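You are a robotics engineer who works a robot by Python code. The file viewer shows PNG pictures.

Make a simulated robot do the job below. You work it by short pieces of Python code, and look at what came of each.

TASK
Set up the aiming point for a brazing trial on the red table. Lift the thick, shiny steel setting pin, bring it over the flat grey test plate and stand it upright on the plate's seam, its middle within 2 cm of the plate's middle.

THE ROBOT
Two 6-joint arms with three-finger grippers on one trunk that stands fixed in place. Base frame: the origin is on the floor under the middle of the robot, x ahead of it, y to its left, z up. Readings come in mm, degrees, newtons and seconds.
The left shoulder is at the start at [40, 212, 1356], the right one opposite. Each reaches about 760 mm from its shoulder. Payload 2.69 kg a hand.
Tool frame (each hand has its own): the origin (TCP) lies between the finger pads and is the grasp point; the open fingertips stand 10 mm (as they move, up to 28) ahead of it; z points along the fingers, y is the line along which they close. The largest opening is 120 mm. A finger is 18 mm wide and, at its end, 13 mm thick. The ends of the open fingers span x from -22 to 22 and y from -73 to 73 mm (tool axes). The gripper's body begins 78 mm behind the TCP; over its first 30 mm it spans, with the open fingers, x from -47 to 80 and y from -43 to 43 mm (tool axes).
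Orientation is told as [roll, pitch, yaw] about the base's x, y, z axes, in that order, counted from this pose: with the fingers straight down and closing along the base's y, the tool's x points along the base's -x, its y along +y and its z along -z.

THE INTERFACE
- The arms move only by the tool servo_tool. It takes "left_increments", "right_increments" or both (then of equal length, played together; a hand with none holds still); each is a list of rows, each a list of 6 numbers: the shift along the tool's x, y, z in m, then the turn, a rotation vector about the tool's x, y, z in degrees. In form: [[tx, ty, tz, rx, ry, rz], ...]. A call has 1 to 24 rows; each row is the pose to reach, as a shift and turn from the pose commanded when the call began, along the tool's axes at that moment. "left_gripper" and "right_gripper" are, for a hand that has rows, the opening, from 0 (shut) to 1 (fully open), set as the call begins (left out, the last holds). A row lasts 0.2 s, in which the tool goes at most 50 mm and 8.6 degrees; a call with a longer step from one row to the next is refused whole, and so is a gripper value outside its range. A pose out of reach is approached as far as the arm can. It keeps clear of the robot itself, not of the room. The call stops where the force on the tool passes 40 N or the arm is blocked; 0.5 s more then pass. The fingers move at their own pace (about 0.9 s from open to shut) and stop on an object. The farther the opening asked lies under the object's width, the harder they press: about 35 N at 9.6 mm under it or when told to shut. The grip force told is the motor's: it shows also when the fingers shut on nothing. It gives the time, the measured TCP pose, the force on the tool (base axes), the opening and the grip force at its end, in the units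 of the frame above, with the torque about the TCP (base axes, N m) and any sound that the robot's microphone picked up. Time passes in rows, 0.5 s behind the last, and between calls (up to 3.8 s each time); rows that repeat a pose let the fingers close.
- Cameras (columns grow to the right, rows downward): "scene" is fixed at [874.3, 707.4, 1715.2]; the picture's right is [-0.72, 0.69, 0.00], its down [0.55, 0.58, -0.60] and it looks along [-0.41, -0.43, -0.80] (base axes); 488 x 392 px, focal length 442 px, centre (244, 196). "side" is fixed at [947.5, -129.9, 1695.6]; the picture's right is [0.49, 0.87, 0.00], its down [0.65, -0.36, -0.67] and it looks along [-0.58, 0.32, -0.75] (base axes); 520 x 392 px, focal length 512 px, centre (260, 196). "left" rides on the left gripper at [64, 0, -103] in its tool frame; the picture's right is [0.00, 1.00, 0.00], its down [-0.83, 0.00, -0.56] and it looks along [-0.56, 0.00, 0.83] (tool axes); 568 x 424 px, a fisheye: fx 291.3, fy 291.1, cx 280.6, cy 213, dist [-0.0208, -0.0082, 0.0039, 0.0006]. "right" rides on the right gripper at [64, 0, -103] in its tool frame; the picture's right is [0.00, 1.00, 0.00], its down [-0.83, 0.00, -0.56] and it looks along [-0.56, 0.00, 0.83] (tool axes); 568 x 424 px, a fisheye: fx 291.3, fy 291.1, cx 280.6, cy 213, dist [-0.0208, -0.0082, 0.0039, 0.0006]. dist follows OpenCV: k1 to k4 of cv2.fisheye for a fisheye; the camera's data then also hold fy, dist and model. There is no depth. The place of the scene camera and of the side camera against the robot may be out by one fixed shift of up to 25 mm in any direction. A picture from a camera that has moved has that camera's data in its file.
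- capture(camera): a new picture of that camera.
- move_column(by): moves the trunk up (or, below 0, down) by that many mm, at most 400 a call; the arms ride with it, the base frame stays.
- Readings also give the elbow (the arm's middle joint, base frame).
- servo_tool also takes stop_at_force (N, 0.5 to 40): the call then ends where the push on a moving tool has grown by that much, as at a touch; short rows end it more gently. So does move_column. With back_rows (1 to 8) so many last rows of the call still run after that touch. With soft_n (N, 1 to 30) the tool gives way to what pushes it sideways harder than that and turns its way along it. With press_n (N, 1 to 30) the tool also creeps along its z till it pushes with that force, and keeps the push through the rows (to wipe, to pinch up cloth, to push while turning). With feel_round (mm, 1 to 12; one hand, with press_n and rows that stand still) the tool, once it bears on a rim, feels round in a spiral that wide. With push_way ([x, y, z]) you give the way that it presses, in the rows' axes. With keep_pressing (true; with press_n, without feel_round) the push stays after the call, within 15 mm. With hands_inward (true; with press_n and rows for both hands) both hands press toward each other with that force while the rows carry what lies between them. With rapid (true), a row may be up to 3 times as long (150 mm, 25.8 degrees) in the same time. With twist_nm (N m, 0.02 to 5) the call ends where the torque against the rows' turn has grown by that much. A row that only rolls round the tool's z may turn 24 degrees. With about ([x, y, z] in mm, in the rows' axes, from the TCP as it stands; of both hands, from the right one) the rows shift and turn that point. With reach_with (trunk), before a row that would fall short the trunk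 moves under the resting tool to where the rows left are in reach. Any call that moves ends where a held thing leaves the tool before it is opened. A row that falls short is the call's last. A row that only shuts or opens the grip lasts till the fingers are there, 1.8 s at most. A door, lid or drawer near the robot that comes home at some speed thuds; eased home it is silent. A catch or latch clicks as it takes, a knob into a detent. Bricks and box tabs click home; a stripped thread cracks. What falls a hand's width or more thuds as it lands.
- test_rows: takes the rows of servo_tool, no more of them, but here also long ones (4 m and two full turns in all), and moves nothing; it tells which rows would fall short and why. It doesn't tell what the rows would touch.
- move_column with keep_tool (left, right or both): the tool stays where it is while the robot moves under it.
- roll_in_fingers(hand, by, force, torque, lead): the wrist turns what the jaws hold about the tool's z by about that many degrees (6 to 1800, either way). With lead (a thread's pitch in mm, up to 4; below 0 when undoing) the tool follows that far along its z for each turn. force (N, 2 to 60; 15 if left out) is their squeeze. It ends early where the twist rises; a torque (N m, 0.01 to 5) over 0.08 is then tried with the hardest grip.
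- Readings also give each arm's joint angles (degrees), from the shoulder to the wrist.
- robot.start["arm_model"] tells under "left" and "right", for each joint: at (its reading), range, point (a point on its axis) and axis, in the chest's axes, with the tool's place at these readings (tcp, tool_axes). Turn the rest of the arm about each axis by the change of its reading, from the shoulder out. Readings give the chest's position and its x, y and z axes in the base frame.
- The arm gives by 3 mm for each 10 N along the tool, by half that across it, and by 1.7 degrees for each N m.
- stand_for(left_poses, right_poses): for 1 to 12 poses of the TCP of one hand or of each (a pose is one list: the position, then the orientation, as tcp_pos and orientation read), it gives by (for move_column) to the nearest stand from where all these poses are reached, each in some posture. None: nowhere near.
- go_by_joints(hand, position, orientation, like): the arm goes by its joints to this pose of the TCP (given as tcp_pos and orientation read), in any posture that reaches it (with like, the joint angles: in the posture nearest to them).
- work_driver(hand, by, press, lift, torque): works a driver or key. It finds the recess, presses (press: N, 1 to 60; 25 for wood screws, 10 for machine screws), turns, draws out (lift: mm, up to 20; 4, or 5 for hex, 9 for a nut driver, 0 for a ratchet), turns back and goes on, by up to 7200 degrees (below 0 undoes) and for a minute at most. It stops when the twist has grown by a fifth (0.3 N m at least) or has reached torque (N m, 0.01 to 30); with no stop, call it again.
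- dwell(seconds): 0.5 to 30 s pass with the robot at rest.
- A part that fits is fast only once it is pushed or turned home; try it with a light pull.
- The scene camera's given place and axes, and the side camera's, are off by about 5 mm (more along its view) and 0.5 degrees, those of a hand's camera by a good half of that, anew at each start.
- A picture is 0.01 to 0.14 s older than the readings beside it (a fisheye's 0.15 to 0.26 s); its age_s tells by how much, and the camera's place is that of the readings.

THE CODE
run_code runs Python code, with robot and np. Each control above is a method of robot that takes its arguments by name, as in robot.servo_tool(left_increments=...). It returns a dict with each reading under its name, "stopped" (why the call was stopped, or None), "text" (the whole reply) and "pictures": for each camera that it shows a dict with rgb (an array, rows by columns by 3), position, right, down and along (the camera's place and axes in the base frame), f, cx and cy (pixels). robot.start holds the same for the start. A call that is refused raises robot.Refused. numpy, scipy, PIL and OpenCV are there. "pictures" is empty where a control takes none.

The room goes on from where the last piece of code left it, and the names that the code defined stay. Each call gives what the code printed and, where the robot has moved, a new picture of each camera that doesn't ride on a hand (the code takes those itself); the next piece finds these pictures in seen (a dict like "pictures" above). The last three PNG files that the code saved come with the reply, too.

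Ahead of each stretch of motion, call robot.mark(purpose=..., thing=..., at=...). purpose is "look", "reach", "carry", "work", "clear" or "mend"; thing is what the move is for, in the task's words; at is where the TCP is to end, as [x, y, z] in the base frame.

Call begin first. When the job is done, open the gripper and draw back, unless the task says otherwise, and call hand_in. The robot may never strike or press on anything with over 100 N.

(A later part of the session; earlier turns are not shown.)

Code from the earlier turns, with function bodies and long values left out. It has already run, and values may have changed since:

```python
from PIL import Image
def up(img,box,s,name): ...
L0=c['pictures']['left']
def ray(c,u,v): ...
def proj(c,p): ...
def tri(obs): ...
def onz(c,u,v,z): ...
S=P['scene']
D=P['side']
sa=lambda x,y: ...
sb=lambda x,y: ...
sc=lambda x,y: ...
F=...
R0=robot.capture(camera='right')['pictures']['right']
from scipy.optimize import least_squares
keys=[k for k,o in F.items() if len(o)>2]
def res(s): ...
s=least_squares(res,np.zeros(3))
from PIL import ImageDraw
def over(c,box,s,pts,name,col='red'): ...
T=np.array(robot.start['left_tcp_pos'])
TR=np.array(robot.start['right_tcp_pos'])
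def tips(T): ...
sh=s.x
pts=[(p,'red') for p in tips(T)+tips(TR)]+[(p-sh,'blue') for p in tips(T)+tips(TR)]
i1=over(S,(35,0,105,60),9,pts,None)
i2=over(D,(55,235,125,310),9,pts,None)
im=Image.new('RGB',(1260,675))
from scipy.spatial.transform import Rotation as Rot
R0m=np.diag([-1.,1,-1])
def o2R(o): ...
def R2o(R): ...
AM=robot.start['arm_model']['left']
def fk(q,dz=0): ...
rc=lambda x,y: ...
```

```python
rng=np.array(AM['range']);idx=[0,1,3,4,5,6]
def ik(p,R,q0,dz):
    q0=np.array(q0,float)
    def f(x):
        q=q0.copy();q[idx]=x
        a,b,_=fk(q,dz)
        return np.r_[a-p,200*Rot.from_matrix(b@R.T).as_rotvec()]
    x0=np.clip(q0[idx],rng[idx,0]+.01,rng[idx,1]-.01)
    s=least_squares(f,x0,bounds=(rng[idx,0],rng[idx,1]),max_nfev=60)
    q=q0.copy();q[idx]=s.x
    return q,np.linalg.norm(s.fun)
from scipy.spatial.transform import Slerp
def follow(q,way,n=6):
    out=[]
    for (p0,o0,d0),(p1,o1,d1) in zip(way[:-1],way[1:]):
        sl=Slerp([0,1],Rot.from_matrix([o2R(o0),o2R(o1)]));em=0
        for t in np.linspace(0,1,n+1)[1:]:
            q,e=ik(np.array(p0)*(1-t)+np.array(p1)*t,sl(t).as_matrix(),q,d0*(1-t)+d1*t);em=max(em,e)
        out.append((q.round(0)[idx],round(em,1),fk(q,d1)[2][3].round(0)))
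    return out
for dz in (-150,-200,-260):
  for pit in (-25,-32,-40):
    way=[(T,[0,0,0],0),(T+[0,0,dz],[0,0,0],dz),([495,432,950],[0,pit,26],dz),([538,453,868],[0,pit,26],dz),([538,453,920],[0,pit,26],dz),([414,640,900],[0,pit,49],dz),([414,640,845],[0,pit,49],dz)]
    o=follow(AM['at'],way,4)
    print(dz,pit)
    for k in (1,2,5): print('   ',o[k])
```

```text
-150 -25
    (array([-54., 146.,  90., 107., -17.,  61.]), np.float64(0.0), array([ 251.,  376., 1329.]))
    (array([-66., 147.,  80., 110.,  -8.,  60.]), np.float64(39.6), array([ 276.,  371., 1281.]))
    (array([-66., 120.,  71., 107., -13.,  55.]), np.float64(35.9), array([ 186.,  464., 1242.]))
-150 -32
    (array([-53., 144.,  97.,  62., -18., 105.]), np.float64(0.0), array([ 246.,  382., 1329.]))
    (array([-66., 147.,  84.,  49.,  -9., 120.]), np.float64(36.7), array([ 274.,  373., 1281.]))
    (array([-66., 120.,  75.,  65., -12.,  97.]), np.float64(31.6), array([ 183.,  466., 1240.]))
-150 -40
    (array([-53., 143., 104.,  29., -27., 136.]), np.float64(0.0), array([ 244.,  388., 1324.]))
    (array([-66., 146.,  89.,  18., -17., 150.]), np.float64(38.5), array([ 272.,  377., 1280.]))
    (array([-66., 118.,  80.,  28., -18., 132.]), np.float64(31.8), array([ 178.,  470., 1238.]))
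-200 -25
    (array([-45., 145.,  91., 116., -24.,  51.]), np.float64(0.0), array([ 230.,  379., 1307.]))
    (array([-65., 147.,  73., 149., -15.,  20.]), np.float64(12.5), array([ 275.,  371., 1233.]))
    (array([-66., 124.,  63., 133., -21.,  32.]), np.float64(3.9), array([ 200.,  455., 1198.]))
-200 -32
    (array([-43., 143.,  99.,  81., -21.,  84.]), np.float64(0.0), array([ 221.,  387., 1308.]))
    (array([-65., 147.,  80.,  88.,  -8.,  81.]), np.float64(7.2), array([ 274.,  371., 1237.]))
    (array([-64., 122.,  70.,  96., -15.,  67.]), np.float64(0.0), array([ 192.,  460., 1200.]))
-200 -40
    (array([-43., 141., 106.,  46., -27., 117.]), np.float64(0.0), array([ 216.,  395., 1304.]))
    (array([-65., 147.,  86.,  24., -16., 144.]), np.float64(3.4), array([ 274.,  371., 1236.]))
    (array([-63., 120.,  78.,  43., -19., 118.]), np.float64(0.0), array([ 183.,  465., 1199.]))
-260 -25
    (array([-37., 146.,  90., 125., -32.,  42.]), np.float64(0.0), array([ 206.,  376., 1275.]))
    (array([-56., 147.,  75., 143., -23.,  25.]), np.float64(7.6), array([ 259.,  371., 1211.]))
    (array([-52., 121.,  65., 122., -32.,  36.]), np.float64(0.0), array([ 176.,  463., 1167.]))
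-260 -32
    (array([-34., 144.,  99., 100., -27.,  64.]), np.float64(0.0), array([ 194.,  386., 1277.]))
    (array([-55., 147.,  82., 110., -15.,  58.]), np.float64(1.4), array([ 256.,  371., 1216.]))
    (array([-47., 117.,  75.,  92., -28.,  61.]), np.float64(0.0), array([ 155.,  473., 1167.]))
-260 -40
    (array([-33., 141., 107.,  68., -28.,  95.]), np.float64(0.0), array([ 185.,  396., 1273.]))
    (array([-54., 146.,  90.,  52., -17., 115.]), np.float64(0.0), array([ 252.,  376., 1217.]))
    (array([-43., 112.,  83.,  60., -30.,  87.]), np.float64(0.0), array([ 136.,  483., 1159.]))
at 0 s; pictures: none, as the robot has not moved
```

```python
for dz in (-300,):
  for pit in (-25,-30,-35):
   for y1,y2 in ((-10,20),(0,25),(10,30),(20,35)):
    g=np.array([540,455,868.]);zt=o2R([0,pit,y1])[:,2]
    way=[(T,[0,0,0],0),(T,[0,0,0],dz),(g-100*zt,[0,pit,y1],dz),(g,[0,pit,y1],dz),(g+[0,0,50],[0,pit,y1],dz),([414,640,900],[0,pit,y2],dz),([414,640,845],[0,pit,y2],dz)]
    o=follow(AM['at'],way,4)
    print(dz,pit,y1,y2)
    for k in (0,1,2,5): print('   ',o[k])
```

```text
-300 -25 -10 20
    (array([  3., 147.,  89., 152., -90.,  -0.]), np.float64(29.4), array([  56.,  371., 1304.]))
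    (array([-34., 137.,  72., 157., -48., -30.]), np.float64(6.6), array([ 185.,  410., 1219.]))
    (array([-50., 142.,  71., 164., -31., -32.]), np.float64(15.8), array([ 235.,  391., 1183.]))
    (array([-42., 115.,  60., 139., -40., -15.]), np.float64(0.0), array([ 143.,  477., 1129.]))
-300 -25 0 25
    (array([  3., 147.,  89., 152., -90.,  -0.]), np.float64(29.4), array([  56.,  371., 1304.]))
    (array([-32., 139.,  78., 148., -43., -12.]), np.float64(8.6), array([ 181.,  404., 1229.]))
    (array([-52., 144.,  69., 164., -32., -22.]), np.float64(3.7), array([ 242.,  385., 1181.]))
    (array([-41., 115.,  62., 133., -39.,  -5.]), np.float64(0.0), array([ 143.,  477., 1132.]))
-300 -25 10 30
    (array([  3., 147.,  89., 152., -90.,  -0.]), np.float64(29.4), array([  56.,  371., 1304.]))
    (array([-31., 142.,  82., 141., -40.,   6.]), np.float64(10.9), array([ 183.,  393., 1238.]))
    (array([-52., 145.,  70., 158., -30.,  -6.]), np.float64(0.0), array([ 246.,  378., 1183.]))
    (array([-41., 116.,  64., 128., -39.,   5.]), np.float64(0.0), array([ 144.,  476., 1134.]))
-300 -25 20 35
    (array([  3., 147.,  89., 152., -90.,  -0.]), np.float64(29.4), array([  56.,  371., 1304.]))
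    (array([-32., 145.,  84., 136., -39.,  23.]), np.float64(13.3), array([ 191.,  379., 1246.]))
    (array([-52., 147.,  72., 149., -29.,  13.]), np.float64(1.7), array([ 249.,  371., 1188.]))
    (array([-41., 116.,  65., 124., -39.,  14.]), np.float64(0.0), array([ 146.,  474., 1137.]))
-300 -30 -10 20
    (array([  3., 147.,  89., 152., -90.,  -0.]), np.float64(29.4), array([  56.,  371., 1304.]))
    (array([-29., 132.,  79., 149., -41., -27.]), np.float64(3.0), array([ 158.,  430., 1215.]))
    (array([-48., 139.,  76., 164., -25., -34.]), np.float64(15.2), array([ 223.,  403., 1185.]))
    (array([-34., 109.,  67., 125., -36.,  -7.]), np.float64(0.0), array([ 116.,  489., 1120.]))
-300 -30 0 25
    (array([  3., 147.,  89., 152., -90.,  -0.]), np.float64(29.4), array([  56.,  371., 1304.]))
    (array([-27., 134.,  86., 137., -36.,  -5.]), np.float64(5.5), array([ 155.,  424., 1225.]))
    (array([-50., 141.,  74., 164., -25., -24.]), np.float64(0.9), array([ 231.,  396., 1182.]))
    (array([-33., 109.,  69., 117., -36.,   5.]), np.float64(0.0), array([ 116.,  488., 1122.]))
-300 -30 10 30
    (array([  3., 147.,  89., 152., -90.,  -0.]), np.float64(29.4), array([  56.,  371., 1304.]))
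    (array([-27., 137.,  91., 127., -34.,  17.]), np.float64(8.2), array([ 160.,  411., 1236.]))
    (array([-49., 143.,  77., 150., -22.,   0.]), np.float64(0.0), array([ 235.,  388., 1189.]))
    (array([-33., 110.,  71., 111., -35.,  16.]), np.float64(0.0), array([ 118.,  487., 1125.]))
-300 -30 20 35
    (array([  3., 147.,  89., 152., -90.,  -0.]), np.float64(29.4), array([  56.,  371., 1304.]))
    (array([-28., 142.,  93., 120., -33.,  37.]), np.float64(11.1), array([ 172.,  392., 1248.]))
    (array([-49., 146.,  79., 135., -21.,  26.]), np.float64(0.0), array([ 241.,  376., 1193.]))
    (array([-34., 111.,  72., 106., -36.,  26.]), np.float64(0.0), array([ 122.,  485., 1129.]))
-300 -35 -10 20
    (array([  3., 147.,  89., 152., -90.,  -0.]), np.float64(29.4), array([  56.,  371., 1304.]))
    (array([-23., 125.,  86., 140., -35., -22.]), np.float64(0.0), array([ 132.,  451., 1201.]))
    (array([-46., 136.,  81., 164., -18., -36.]), np.float64(15.7), array([ 210.,  415., 1184.]))
    (array([-24., 101.,  72., 106., -36.,   2.]), np.float64(0.0), array([  87.,  499., 1096.]))
-300 -35 0 25
    (array([  3., 147.,  89., 152., -90.,  -0.]), np.float64(29.4), array([  56.,  371., 1304.]))
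    (array([-21., 127.,  94., 122., -32.,   6.]), np.float64(2.3), array([ 130.,  445., 1211.]))
    (array([-48., 138.,  79., 163., -17., -25.]), np.float64(0.0), array([ 220.,  407., 1183.]))
    (array([-23., 101.,  75.,  98., -36.,  15.]), np.float64(0.0), array([  87.,  499., 1098.]))
-300 -35 10 30
    (array([  3., 147.,  89., 152., -90.,  -0.]), np.float64(29.4), array([  56.,  371., 1304.]))
    (array([-22., 132.,  99., 108., -30.,  32.]), np.float64(5.4), array([ 139.,  430., 1227.]))
    (array([-47., 141.,  83., 135., -14.,  13.]), np.float64(0.0), array([ 225.,  397., 1190.]))
    (array([-24., 103.,  77.,  92., -36.,  26.]), np.float64(0.0), array([  91.,  498., 1103.]))
-300 -35 20 35
    (array([  3., 147.,  89., 152., -90.,  -0.]), np.float64(29.4), array([  56.,  371., 1304.]))
    (array([-25., 138., 102., 100., -30.,  55.]), np.float64(8.8), array([ 156.,  406., 1244.]))
    (array([-48., 144.,  85., 110., -15.,  49.]), np.float64(0.0), array([ 234.,  383., 1196.]))
    (array([-27., 105.,  78.,  88., -36.,  37.]), np.float64(0.0), array([  98.,  495., 1111.]))
at 0 s; pictures: none, as the robot has not moved
```

```python
for dz in (-250,-275):
  for pit in (-30,):
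   for y1,y2 in ((12,35),(16,35)):
    g=np.array([538,454,868.]);zt=o2R([0,pit,y1])[:,2];pre=g-80*zt
    way=[(T,[0,0,0],0),(pre-[0,0,dz],[0,pit,y1],0),(pre,[0,pit,y1],dz),(g,[0,pit,y1],dz),(g+[0,0,50],[0,pit,y1],dz),([414,640,900],[0,pit,y2],dz),([414,640,845],[0,pit,y2],dz)]
    o=follow(AM['at'],way,4)
    print(dz,pit,y1,y2)
    for k in range(6): print('   ',o[k])
def rows_for(p0,R0_,poses):
    out=[]
    for p,R in poses:
        out.append([float(v) for v in np.r_[R0_.T@(np.array(p)-p0)/1000,Rot.from_matrix(R0_.T@R).as_rotvec(degrees=True)]])
    return out
def line(p0,Ra,p1,Rb,n):
    sl=Slerp([0,1],Rot.from_matrix([Ra,Rb]));o=[]
    for t in np.linspace(0,1,n+1)[1:]:
        e=t*t*(3-2*t);o.append((np.array(p0)*(1-e)+np.array(p1)*e,sl(e).as_matrix()))
    return o
Rg=o2R([0,-30,15]);g=np.array([538,454,868.]);pre=g-75*Rg[:,2]
Rs=o2R(robot.start['left_orientation'])
rows=rows_for(T,Rs,line(T,Rs,pre+[0,0,270],Rg,9))
print(pre,robot.test_rows(left_increments=rows)['text'])
```

```text
-250 -30 12 35
    (array([-37., 137.,  92., 118., -23.,  29.]), np.float64(0.0), array([ 192.,  410., 1512.]))
    (array([-37., 137.,  92., 118., -23.,  29.]), np.float64(0.0), array([ 192.,  410., 1262.]))
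    (array([-57., 144.,  78., 149., -14.,   4.]), np.float64(0.0), array([ 252.,  385., 1214.]))
    (array([-49., 143.,  79., 145., -21.,   7.]), np.float64(0.0), array([ 234.,  387., 1241.]))
    (array([-33., 111.,  72., 106., -37.,  26.]), np.float64(0.0), array([ 120.,  485., 1180.]))
    (array([-48., 114.,  70., 115., -24.,  24.]), np.float64(0.0), array([ 147.,  479., 1166.]))
-250 -30 16 35
    (array([-38., 139.,  93., 113., -23.,  39.]), np.float64(0.0), array([ 197.,  403., 1516.]))
    (array([-38., 139.,  93., 113., -23.,  39.]), np.float64(0.0), array([ 197.,  403., 1266.]))
    (array([-57., 145.,  78., 139., -14.,  18.]), np.float64(0.0), array([ 255.,  380., 1215.]))
    (array([-49., 144.,  79., 139., -21.,  17.]), np.float64(0.0), array([ 237.,  382., 1243.]))
    (array([-33., 111.,  72., 106., -37.,  26.]), np.float64(0.0), array([ 120.,  485., 1180.]))
    (array([-48., 114.,  70., 115., -24.,  24.]), np.float64(0.0), array([ 147.,  479., 1166.]))
-275 -30 12 35
    (array([-34., 138.,  92., 122., -27.,  25.]), np.float64(0.0), array([ 183.,  408., 1522.]))
    (array([-34., 138.,  92., 122., -27.,  25.]), np.float64(0.0), array([ 183.,  408., 1247.]))
    (array([-52., 143.,  78., 146., -17.,   6.]), np.float64(0.0), array([ 243.,  386., 1203.]))
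    (array([-45., 143.,  78., 145., -25.,   7.]), np.float64(0.0), array([ 226.,  386., 1228.]))
    (array([-28., 111.,  72., 105., -42.,  25.]), np.float64(0.0), array([ 113.,  485., 1162.]))
    (array([-41., 112.,  72., 109., -30.,  26.]), np.float64(0.0), array([ 133.,  483., 1148.]))
-275 -30 16 35
    (array([-34., 140.,  93., 118., -27.,  34.]), np.float64(0.0), array([ 187.,  401., 1526.]))
    (array([-34., 140.,  93., 118., -27.,  34.]), np.float64(0.0), array([ 187.,  401., 1251.]))
    (array([-52., 144.,  79., 139., -17.,  18.]), np.float64(0.0), array([ 246.,  382., 1205.]))
    (array([-45., 145.,  79., 140., -25.,  16.]), np.float64(0.0), array([ 229.,  381., 1230.]))
    (array([-28., 111.,  72., 105., -42.,  25.]), np.float64(0.0), array([ 113.,  485., 1162.]))
    (array([-41., 112.,  72., 109., -30.,  26.]), np.float64(0.0), array([ 133.,  483., 1148.]))
[501.77778151 444.29428581 932.95190528] every row is in reach
at 0 s; pictures: scene, side
```

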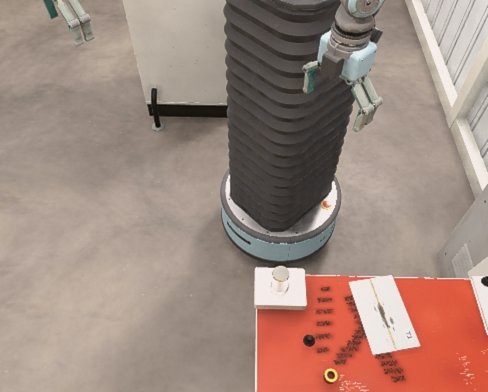

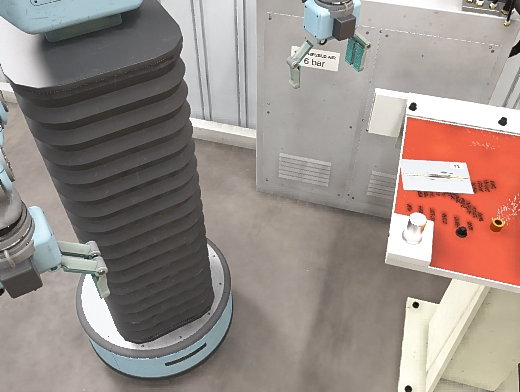

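```python
robot.mark(purpose='reach',thing='steel setting pin',at=[float(v) for v in pre.round(0)])
rows=rows_for(T,Rs,line(T,Rs,pre+[0,0,260],Rg,9))
r=robot.servo_tool(left_increments=rows,left_gripper=0.65);print(r['text'])
L1=robot.capture(camera='left')['pictures']['left']
up(L1['rgb'],(0,0,568,424),2,'a.png')
```

```text
t: 2.3
left_tcp_pos: [500.5, 444.0, 1192.6]
left_orientation: [-0.1, -30.1, 15.0]
left_contact_force: [-0.5, 1.0, 0.3]
left_moment: [0.0, 0.04, 0.04]
left_opening: 78.5
left_grasp_force: 0.1
left_joint angles: [-36.6, 138.7, 0.0, 92.8, 115.7, -23.8, 35.0]
left_elbow: [194.9, 405.3, 1515.7]
right_tcp_pos: [552.8, -211.2, 1135.5]
right_orientation: [0.0, 0.1, -0.1]
right_contact_force: [0.2, 0.4, 0.1]
right_moment: [0.01, 0.0, -0.04]
right_opening: 120.0
right_grasp_force: 0.1
right_joint angles: [69.7, 0.0, 0.0, 45.2, 0.0, -115.0, 0.0]
right_elbow: [325.2, -212.2, 1280.6]
left joints allow a turn about the tool's z of: [210.0, -140.0]
trunk travel left (down, up): [-483.0, 14.0]
chest position: [-0.0, -0.6, 1356.5]
chest axes: [[1.0, 0.0, -0.0003], [0.0, 1.0, -0.0001], [0.0003, 0.0001, 1.0]]
at 2 s; pictures: scene, side, a.png
```

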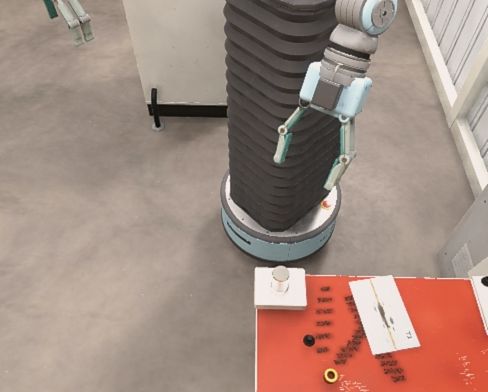

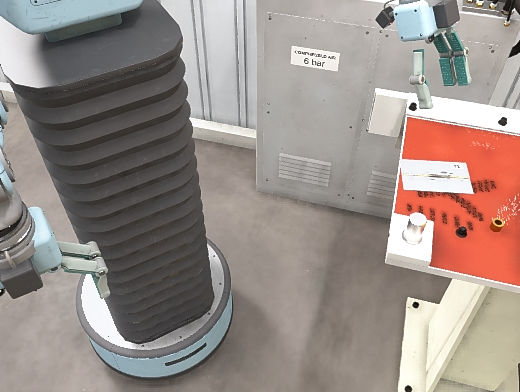

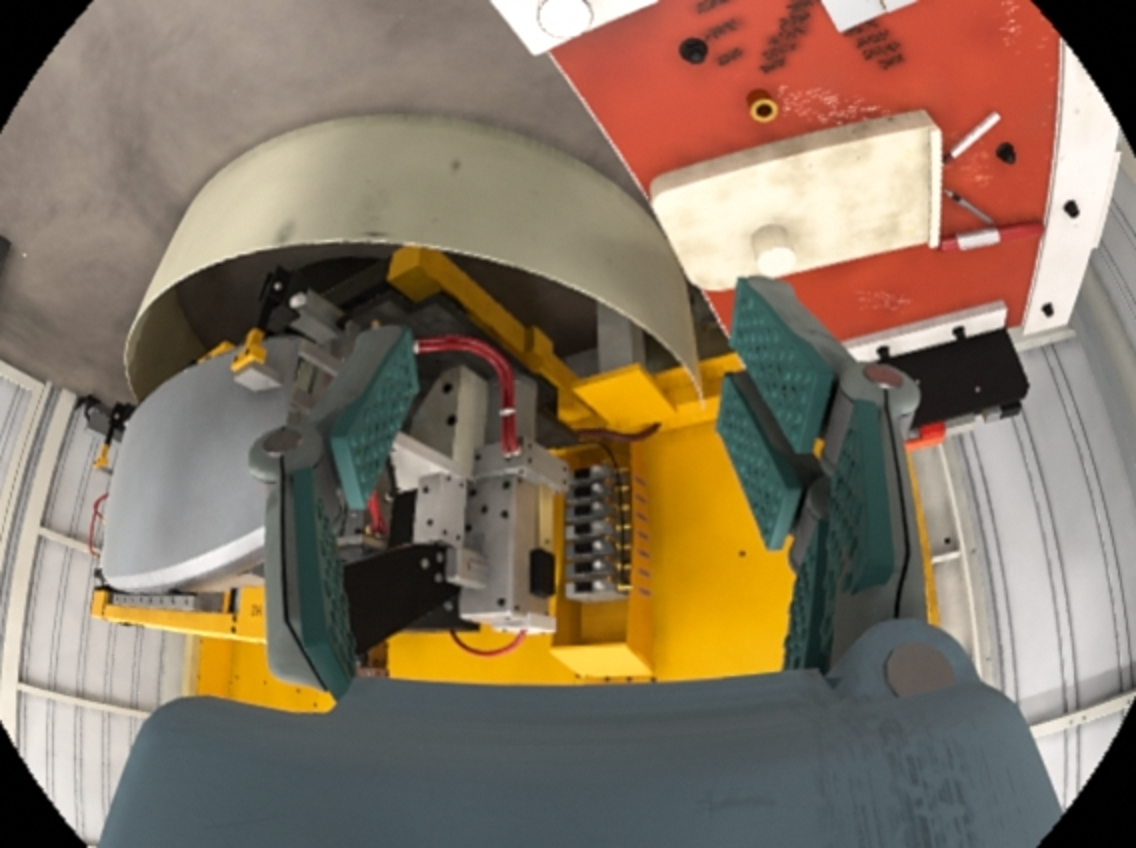

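```python
s1=lambda x,y:(L1,x/2-.5,y/2-.5)
print('pin top hand cams',tri([(L0,290+55.6-.5,170+71.6-.5),s1(565,16)]))
print('black',tri([sc(787,454),s1(694,50)]))
up(L1['rgb'],(240,0,540,170),4,'b.png')
robot.mark(purpose='reach',thing='steel setting pin',at=[float(v) for v in pre.round(0)])
r=robot.move_column(by=-260);print(r['text'])
L2=robot.capture(camera='left')['pictures']['left']
up(L2['rgb'],(0,0,568,424),2,'a.png')
```

```text
pin top hand cams (array([550.5, 458.5, 876.5]), [0.1, 0.1])
black (array([582.3, 577.3, 795.9]), [0.1, 0.1])
t: 6.0
left_tcp_pos: [499.8, 444.4, 933.1]
left_orientation: [-0.1, -30.2, 15.0]
left_contact_force: [0.1, -0.5, -0.6]
left_moment: [0.0, 0.01, -0.02]
left_opening: 78.5
left_grasp_force: 0.0
left_joint angles: [-36.6, 138.7, 0.0, 92.9, 115.3, -23.7, 35.5]
left_elbow: [195.2, 403.9, 1257.2]
right_tcp_pos: [552.9, -211.8, 879.1]
right_orientation: [0.0, 0.1, -0.1]
right_contact_force: [0.5, -0.2, 0.3]
right_moment: [-0.02, 0.0, 0.03]
right_opening: 120.0
right_grasp_force: 0.1
right_joint angles: [69.7, 0.0, 0.0, 45.5, 0.0, -115.2, 0.0]
right_elbow: [324.8, -213.4, 1022.0]
trunk travel left (down, up): [-223.0, 274.0]
chest position: [0.3, -0.7, 1096.6]
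chest axes: [[1.0, 0.0, -0.0002], [0.0, 1.0, -0.0001], [0.0002, 0.0001, 1.0]]
at 6 s; pictures: scene, side, b.png, a.png
```

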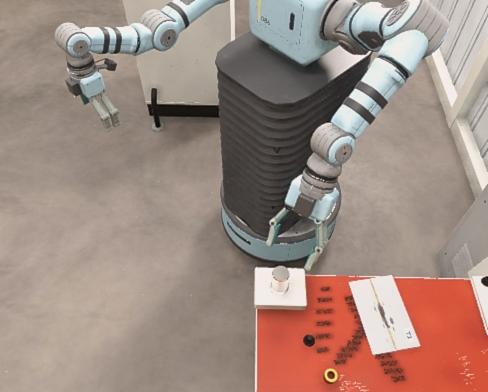

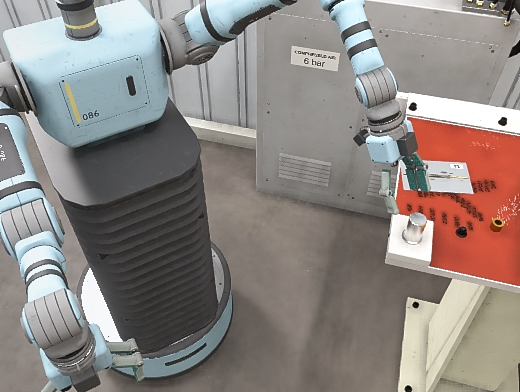

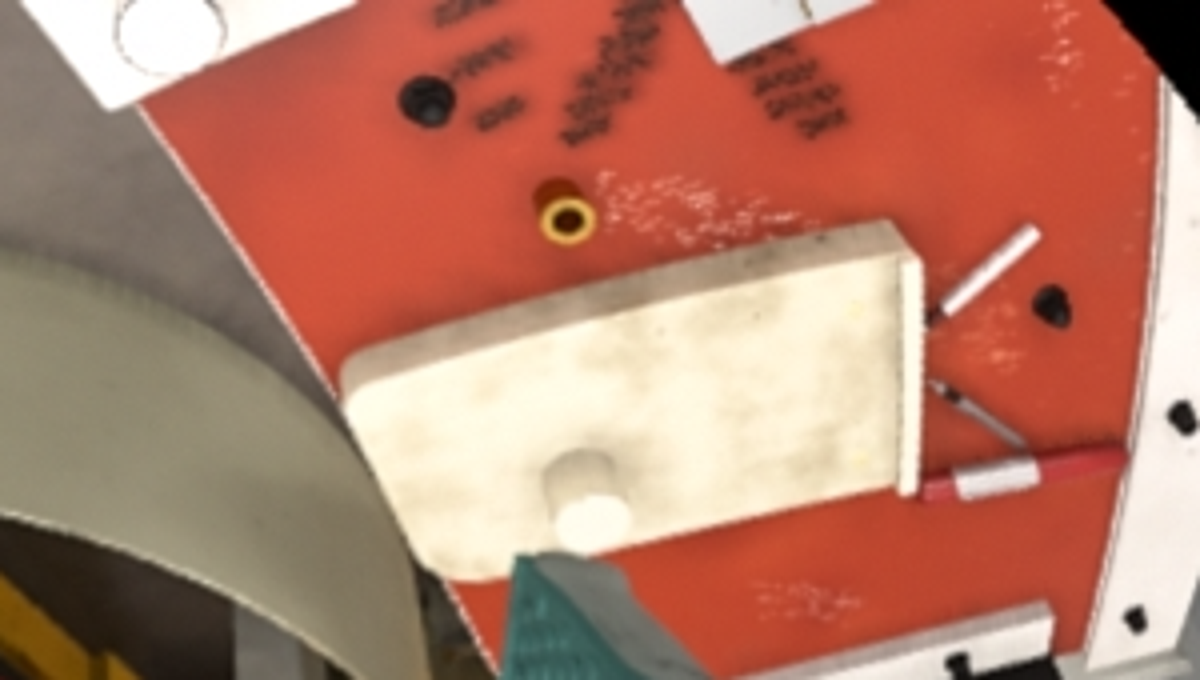

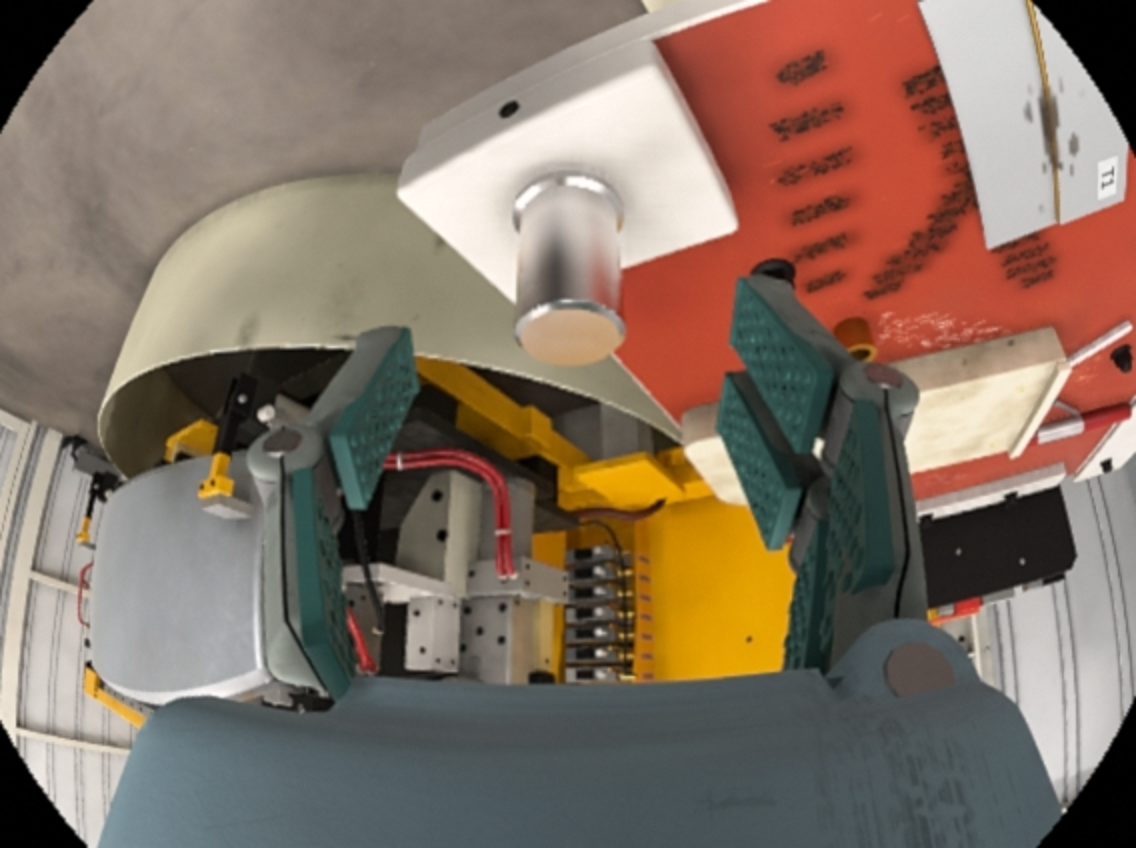

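```python
s2=lambda x,y:(L2,x/2-.5,y/2-.5)
s1b=lambda x,y:(L1,240+x/4-.5,y/4-.5)
G={'pintop':[(S,250+430/14-.5,255+258/14-.5),(D,385+464/14-.5,200+264/14-.5),(L0,290+55.6-.5,170+71.8-.5),s1b(171,32),s2(571,336)],
'pl1':F['pl1']+[s2(919,3)],'pl2':F['pl2'],'pl3':F['pl3']+[s2(1123,200)],'pl4':F['pl4']+[s1b(722,65),s2(988,249)],
'seamA':[sa(653,147),sb(198,266),(L0,380+146/4-.5,20+439/4-.5)],
'seamB':[sa(782,495),sb(594,290),s1b(809,19),s2(1058,222)],
'blk1':F['blk1']+[s2(399,192)],'blk2':F['blk2']+[s2(650,42)],'blk3':F['blk3']+[s2(737,229)],'blk4':F['blk4']+[(L0,290+42.3-.5,170+79-.5),s1b(110,111)],
'hole':[(L0,290+32.7-.5,170+30.5-.5),s2(509,108)],
'brass':F['brass']+[s1b(568,219),s2(859,352)]}
for k,o in G.items():
    h=[x for x in o if x[0].get('model')=='fisheye'];f=[x for x in o if x[0].get('model')!='fisheye']
    print(k,tri(h) if len(h)>1 else None,tri(f)[0] if len(f)>1 else None)
# bundle adjustment with priors
def adj(c,x):
    c2=dict(c);B=np.array([c['right'],c['down'],c['along']]).T
    if c.get('model')=='fisheye': dp=B@x[15:18];rv=x[18:21]
    elif c['f']<480: dp=x[0:3]+x[3:6];rv=x[6:9]
    else: dp=x[0:3]+x[9:12];rv=x[12:15]
    B2=B@Rot.from_rotvec(np.radians(rv)).as_matrix()
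    c2['position']=c['position']+dp;c2['right'],c2['down'],c2['along']=B2.T
    return c2
ks=list(G);sig=np.r_[[15]*3,[4]*3,[.35]*3,[4]*3,[.35]*3,[2]*3,[.2]*3]
def resb(x):
    r=list(x[:21]/sig)
    for i,k in enumerate(ks):
        for c,u,v in G[k]: r+=list((proj(adj(c,x),x[21+3*i:24+3*i])-[u,v])/.6)
    return np.array(r)
x0=np.r_[np.zeros(21),np.concatenate([tri(G[k])[0] for k in ks])]
sol=least_squares(resb,x0,loss='soft_l1');X=sol.x
print(X[:21].round(2),np.abs(sol.fun).max(),sol.fun.std())
W={k:X[21+3*i:24+3*i] for i,k in enumerate(ks)}
for k in W: print(k,W[k].round(1))
PC=np.mean([W['pl%d'%i] for i in (1,2,3,4)],0);print('plate',PC,(W['seamA']+W['seamB'])/2)
def circ(p,rad,col,n=24): return [(np.array(p)+[rad*np.cos(a),rad*np.sin(a),0],col) for a in np.linspace(0,2*np.pi,n,endpoint=False)]
zb=np.mean([W['blk%d'%i][2] for i in (1,2,3,4)]);pt=W['pintop'];print(zb)
over(adj(L2,X),(230,70,340,200),8,circ(pt,16,'red')+circ([pt[0],pt[1],zb],20,'blue'),'a.png')
```

```text
pintop (array([548.3, 458. , 880.9]), [0.9, 0.4, 0.6]) [536.5 458.9 903.7]
pl1 (array([416.7, 549.1, 800.7]), [0.6, 0.6]) [407.7 551.6 818.4]
pl2 None [325.9 607.2 821.3]
pl3 (array([424. , 733.6, 803.7]), [0.7, 0.7]) [414.1 739.7 820.5]
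pl4 (array([509.1, 686.5, 796.8]), [0.7, 0.7]) [496.8 684.8 818.3]
seamA None [368.5 581.  819.9]
seamB (array([466.2, 706.3, 802.3]), [1.3, 1.3]) [454.6 709.8 818.8]
blk1 (array([546.7, 391.1, 824.3]), [1.9, 1.9]) [541.6 391.8 841.8]
blk2 (array([463.2, 459.6, 834.5]), [1.1, 1.1]) [467.  468.8 844.8]
blk3 (array([524.3, 517. , 836.1]), [0.5, 0.5]) [525.4 528.9 843.3]
blk4 (array([615.4, 451.4, 819.2]), [0.2, 0.2]) [602.8 453.1 843.2]
hole (array([519.1, 427.2, 799.8]), [0.1, 0.1]) None
brass (array([606.9, 653.8, 813.6]), [1.0, 1.0]) [593.6 652.3 837.2]
[  8.72  -4.73 -16.97  -0.92   1.04  -1.35  -0.1    0.12  -0.03   1.53
  -1.4    0.48   0.14   0.05   0.16   0.59   0.08  -2.41   0.21   0.03
   0.03] 6.2427038037438365 0.8858940540531174
pintop [543.7 457.7 883.6]
pl1 [414.4 551.1 799.6]
pl2 [332.8 606.7 802.7]
pl3 [421.9 738.6 802. ]
pl4 [504.6 684.2 799.5]
seamA [376.2 580.2 801.9]
seamB [462.8 708.5 801.4]
blk1 [548.7 391.3 821.4]
blk2 [468.4 464.2 816.4]
blk3 [533.1 526.1 822.8]
blk4 [610.1 451.4 822.9]
hole [511.7 426.8 807.9]
brass [601.2 651.6 816.2]
plate [418.4420502  645.13548397 800.92532761] [419.47392747 644.30389041 801.66732201]
820.8678478725376
at 6 s; pictures: a.png
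```

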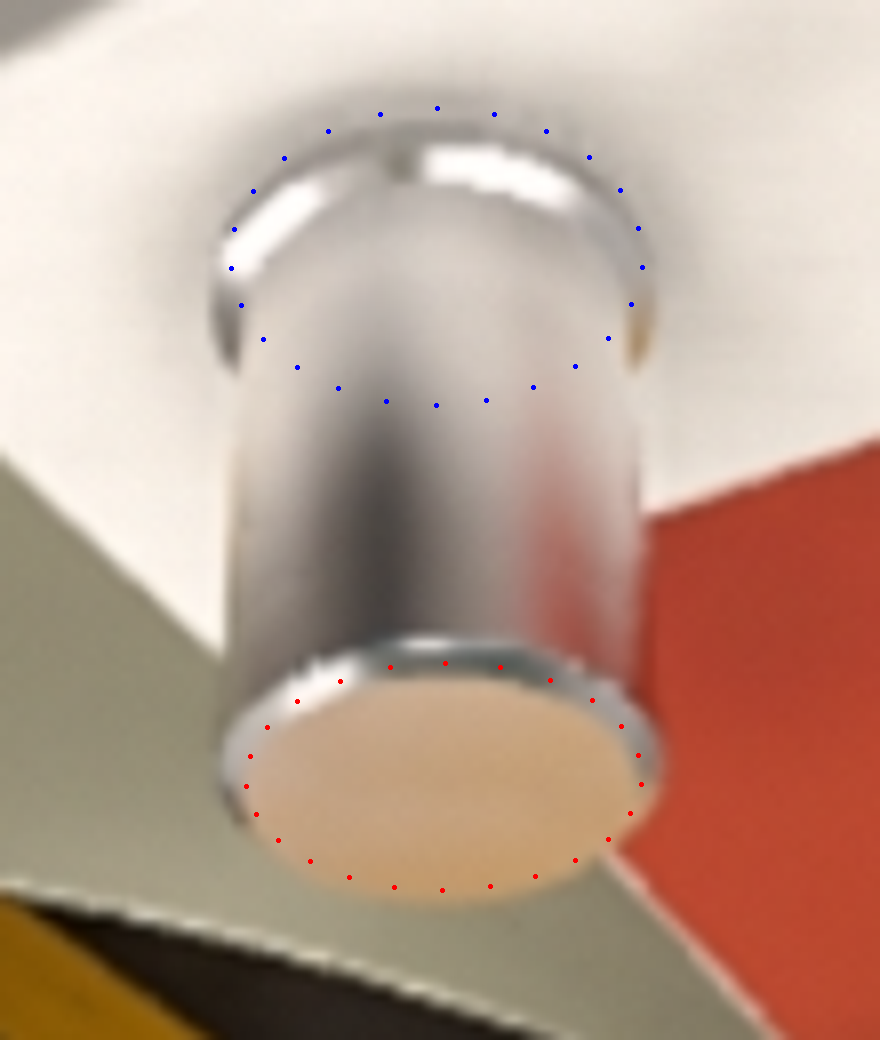

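```python
G['pintop'][-1]=(L2,230+443/8-.5,70+795/8-.5);G.pop('blk2',None)
ks=list(G);x0=np.r_[np.zeros(21),np.concatenate([tri(G[k])[0] for k in ks])]
sol=least_squares(resb,x0,loss='soft_l1');X=sol.x
W={k:X[21+3*i:24+3*i] for i,k in enumerate(ks)}
print(X[:21].round(2),np.abs(sol.fun).max(),sol.fun.std())
for k in W: print(k,W[k].round(1))
PC=np.mean([W['pl%d'%i] for i in (1,2,3,4)],0);print('plate',PC,(W['seamA']+W['seamB'])/2)
def intool(c,p,R,u,v,y):
    o,d=ray(adj(c,X),u,v);o=R.T@(o-p);d=R.T@d
    return (o+d*(y-o[1])/d[1]).round(1)
p2=np.array(r['left_tcp_pos']);R2=o2R(r['left_orientation'])
for uv in ((313,356),(328,420),(205,478),(247,549)): print(intool(L0,T,Rs,uv[0]/2-.5,uv[1]/2-.5,-60))
for uv in ((410,328),(419,391),(349,430),(364,507)): print(intool(L2,p2,R2,uv[0]/2-.5,uv[1]/2-.5,-39.2))
for uv in ((739,280),(730,342),(725,376),(716,427),(783,549)): print(intool(L2,p2,R2,uv[0]/2-.5,uv[1]/2-.5,39.2))
```

```text
[  7.57  -3.44 -16.78  -0.77   0.37  -1.06  -0.11   0.09   0.03   1.3
  -0.61   0.23   0.12   0.03   0.24   0.51  -0.13  -2.88   0.15   0.08
   0.02] 2.564268145843158 0.5629570564265316
pintop [543.5 457.7 884.7]
pl1 [414.1 551.2 799.6]
pl2 [332.8 607.1 803.1]
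pl3 [421.6 739.  802. ]
pl4 [504.2 684.5 799.6]
seamA [376.1 580.5 802.5]
seamB [462.4 708.8 801.4]
blk1 [548.  391.5 822. ]
blk3 [532.8 526.2 822.9]
blk4 [609.7 451.7 823.8]
hole [509.8 426.7 810.6]
brass [600.9 651.8 816.4]
plate [418.17631435 645.43125021 801.07702131] [419.24327692 644.65888139 801.93923172]
[  7.6 -60.   11.1]
[-10.6 -60.   11.1]
[ 11.9 -60.  -40.9]
[ -7.4 -60.  -38.2]
[  7.5 -39.2  24.6]
[-10.9 -39.2  24.7]
[  9.6 -39.2 -24.2]
[ -6.7 -39.2 -26.4]
[22.9 39.2 16.4]
[ 6.7 39.2 17.2]
[-2.7 39.2 17.3]
[-18.4  39.2  18. ]
[ -9.3  39.2 -35.9]
at 6 s; pictures: none, as the robot has not moved
```

```python
pin=np.array([544.5,457.7,865.]);g=pin-5*Rg[:,2]
robot.mark(purpose='reach',thing='steel setting pin',at=[float(v) for v in g.round(0)])
rows=rows_for(p2,R2,line(p2,R2,g,Rg,6))
tt=robot.test_rows(left_increments=rows)['text'];print(tt)
if 'every row' in tt:
    r=robot.servo_tool(left_increments=rows,left_gripper=0.55);print(r['text'])
    L3=robot.capture(camera='left')['pictures']['left']
    up(L3['rgb'],(0,0,568,424),2,'a.png')
    pt=W['pintop']
    over(adj(L3,X),(180,100,390,360),4,circ(pt,17.5,'red')+circ([pt[0],pt[1],823],21,'blue'),'b.png')
print(g)
```

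```text
every row is in reach
t: 7.6
left_tcp_pos: [543.3, 456.3, 868.6]
left_orientation: [-0.1, -29.8, 14.9]
left_contact_force: [-0.2, -0.6, -0.5]
left_moment: [-0.02, 0.0, 0.01]
left_opening: 66.3
left_grasp_force: 0.1
left_joint angles: [-55.6, 144.8, 0.0, 76.7, 145.5, -16.0, 10.9]
left_elbow: [251.3, 382.2, 1209.3]
right_tcp_pos: [552.6, -212.3, 876.0]
right_orientation: [0.0, 0.1, -0.1]
right_contact_force: [0.1, -0.6, -0.1]
right_moment: [0.01, 0.01, 0.02]
right_opening: 120.0
right_grasp_force: 0.1
right_joint angles: [69.6, 0.0, 0.0, 45.5, 0.0, -115.1, 0.0]
right_elbow: [324.3, -213.5, 1022.4]
left joints allow a turn about the tool's z of: [180.0, -160.0]
trunk travel left (down, up): [-223.0, 274.0]
chest position: [0.4, -0.7, 1096.7]
chest axes: [[1.0, 0.0, -0.0003], [0.0, 1.0, -0.0002], [0.0003, 0.0002, 1.0]]
[542.08518543 457.05295239 869.33012702]
at 8 s; pictures: scene, side, a.png, b.png
```

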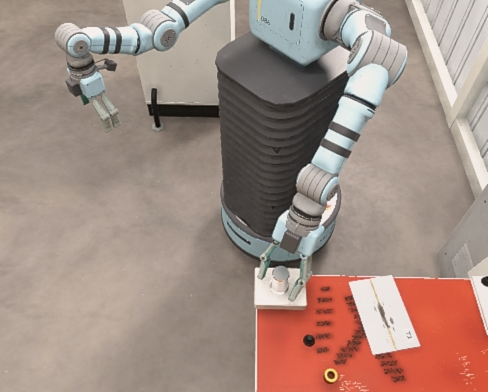

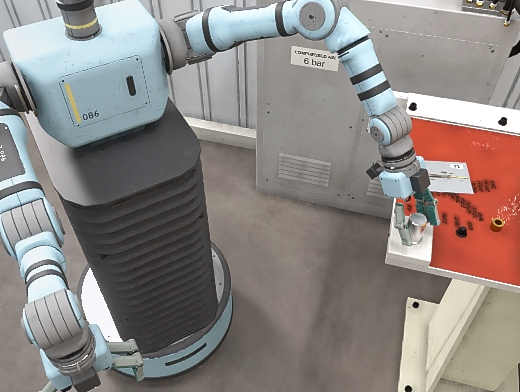

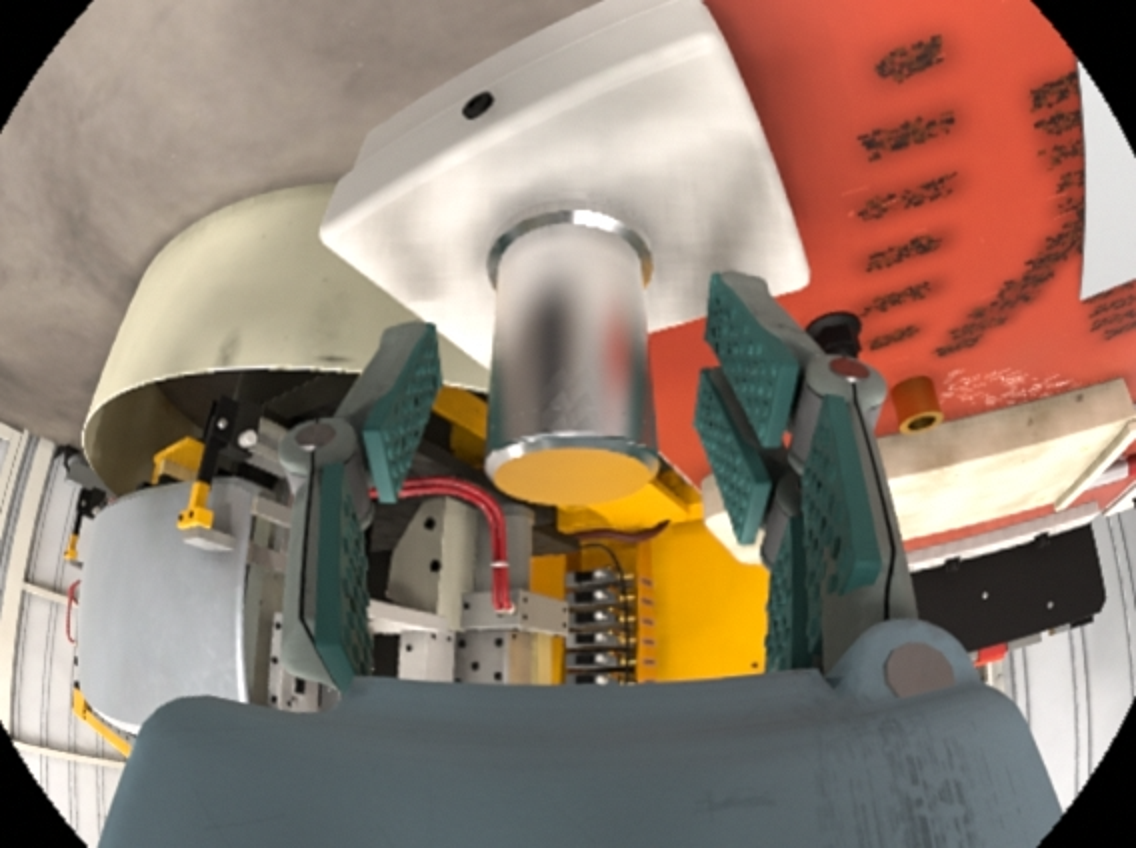

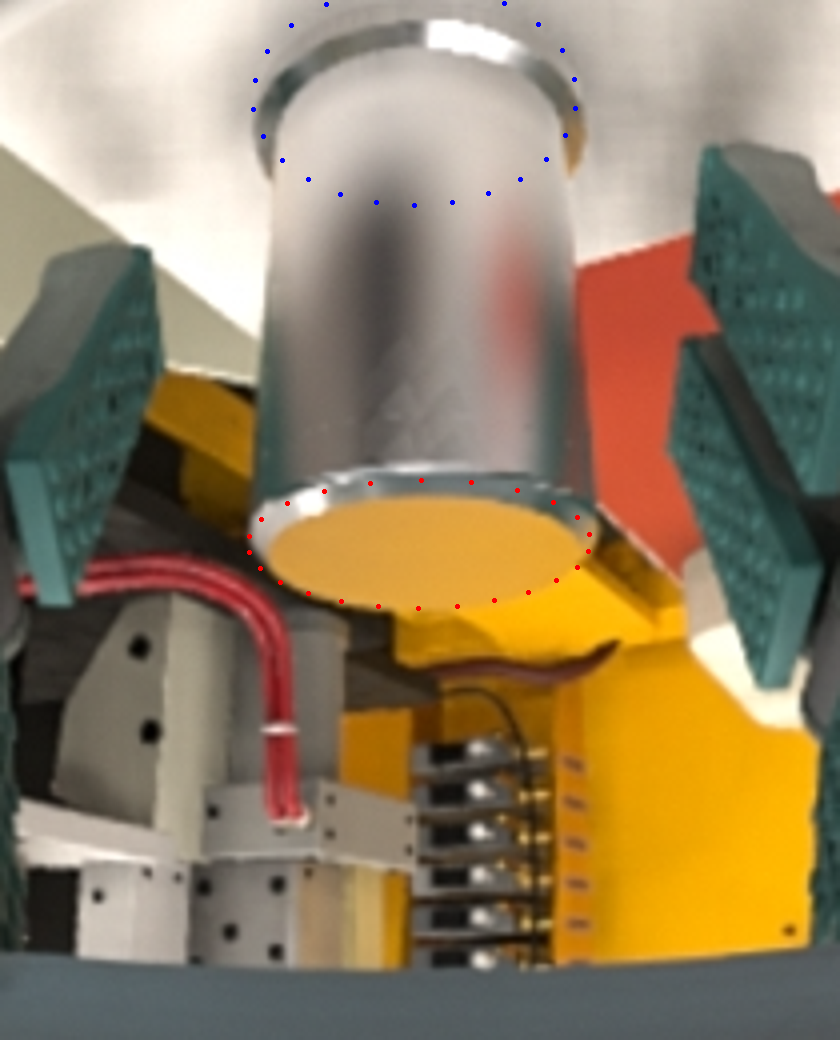

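```python
s3=lambda x,y:(L3,x/2-.5,y/2-.5)
G['pintop'].append((L3,180+423/4-.5,100+556/4-.5));G['hole'].append(s3(478,105));G['pl4'].append(s3(1081,299));G['brass'].append(s3(922,424));G['blk1'].append(s3(319,234));G['blk3'].append(s3(808,286))
def bundle():
    global ks,X,W,PC
    ks=list(G);x0=np.r_[np.zeros(21),np.concatenate([tri(G[k])[0] for k in ks])]
    sol=least_squares(resb,x0,loss='soft_l1');X=sol.x
    W={k:X[21+3*i:24+3*i] for i,k in enumerate(ks)}
    print(X[:21].round(2),np.abs(sol.fun).max(),sol.fun.std())
    for k in W: print(k,W[k].round(1))
    PC=np.mean([W['pl%d'%i] for i in (1,2,3,4)],0);print('plate',PC,(W['seamA']+W['seamB'])/2)
bundle()
e2=[(L2,230+x/8-.5,70+y/8-.5) for x,y in((211,300),(228,230),(300,155),(430,120),(560,150),(635,230),(655,300))]
e3=[(L3,180+x/4-.5,100+y/4-.5) for x,y in((252,130),(272,75),(330,35),(420,18),(510,35),(568,78),(587,130))]
def rf(x):
    return [np.hypot(*(onz2(adj(c,X),u,v,x[2])[:2]-x[:2]))-x[3] for c,u,v in e2+e3]+list(.3*(x[:2]-W['pintop'][:2]))
def onz2(c,u,v,z):
    o,d=ray(c,u,v);return o+d*(z-o[2])/d[2]
ff=least_squares(rf,[545,458,825,21]);print(ff.x,ff.fun.round(1))
p3=np.array(r['left_tcp_pos']);R3=o2R(r['left_orientation'])
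print('lowest corner',p3+R3@[22,17.5,27])
up(L3['rgb'],(230,90,340,170),9,'a.png')
```

```text
[  8.    -2.7  -18.09  -0.96   0.02  -1.33  -0.12   0.05  -0.04   1.54
  -0.21   0.44   0.08   0.05   0.06   0.39  -0.37  -1.7   -0.03   0.17
   0.05] 3.774640262096227 0.7184762556457943
pintop [544.8 458.5 884.5]
pl1 [415.5 551.5 799.7]
pl2 [334.3 607.1 803.6]
pl3 [422.7 738.9 802.5]
pl4 [505.2 684.7 800.4]
seamA [377.6 580.7 802.9]
seamB [463.6 709.  801.8]
blk1 [549.7 392.5 822.2]
blk3 [534.  526.6 824.2]
blk4 [611.2 452.6 824.5]
hole [518.7 428.4 799.8]
brass [602.1 651.9 819.5]
plate [419.42853221 645.53174466 801.5219954 ] [420.57997764 644.83798798 802.3715391 ]
[540.77615637 457.12422834 830.81212473  20.64305863] [ 0.4  0.6  1.5  1.9  1.3 -0.4 -0.3 -0.6 -0.9 -1.4 -1.5 -0.9 -0.3  0.5
 -1.2 -0.4]
lowest corner [533.34513924 471.71131724 834.21043693]
at 8 s; pictures: a.png
```

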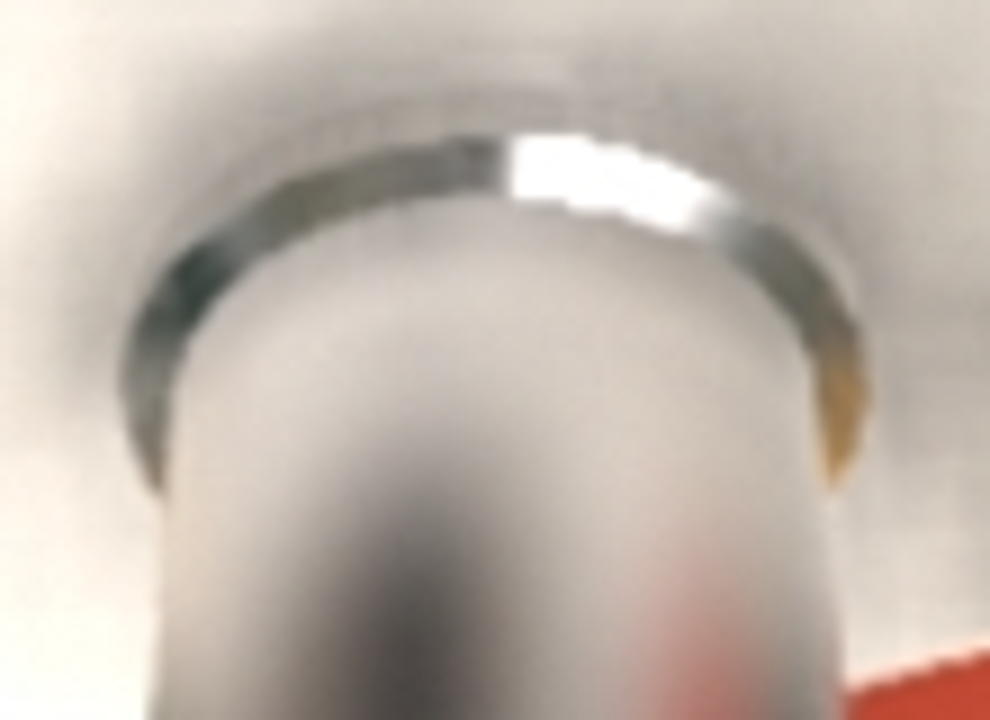

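```python
r=robot.servo_tool(left_increments=[[0,0,0,0,0,0]],left_gripper=0.18);print(r['text'])
L4=robot.capture(camera='left')['pictures']['left']
up(L4['rgb'],(0,0,568,424),2,'a.png')
p4=np.array(r['left_tcp_pos']);R4=o2R(r['left_orientation'])
```

```text
t: 8.4
left_tcp_pos: [543.6, 456.4, 868.6]
left_orientation: [-0.1, -29.8, 14.9]
left_contact_force: [0.2, -0.5, 0.3]
left_mean force: [-0.12, -0.26, 0.21]
left_moment: [-0.01, -0.03, 0.0]
left_opening: 35.4
left_grasp_force: 35.0
left_joint angles: [-55.8, 144.8, 0.0, 76.6, 146.0, -16.0, 10.5]
left_elbow: [253.8, 381.2, 1209.3]
right_tcp_pos: [552.5, -212.5, 876.0]
right_orientation: [0.0, 0.1, -0.1]
right_contact_force: [-0.6, -0.4, 0.2]
right_mean force: [-0.12, 0.37, 0.11]
right_moment: [-0.02, -0.01, -0.01]
right_opening: 120.0
right_grasp_force: 0.1
right_joint angles: [69.6, 0.0, 0.0, 45.5, 0.0, -115.1, 0.0]
right_elbow: [324.3, -213.5, 1022.4]
left joints allow a turn about the tool's z of: [180.0, -160.0]
trunk travel left (down, up): [-223.0, 274.0]
chest position: [0.3, -0.9, 1096.7]
chest axes: [[1.0, 0.0, -0.0001], [0.0, 1.0, 0.0], [0.0001, 0.0, 1.0]]
at 8 s; pictures: scene, side, a.png
```

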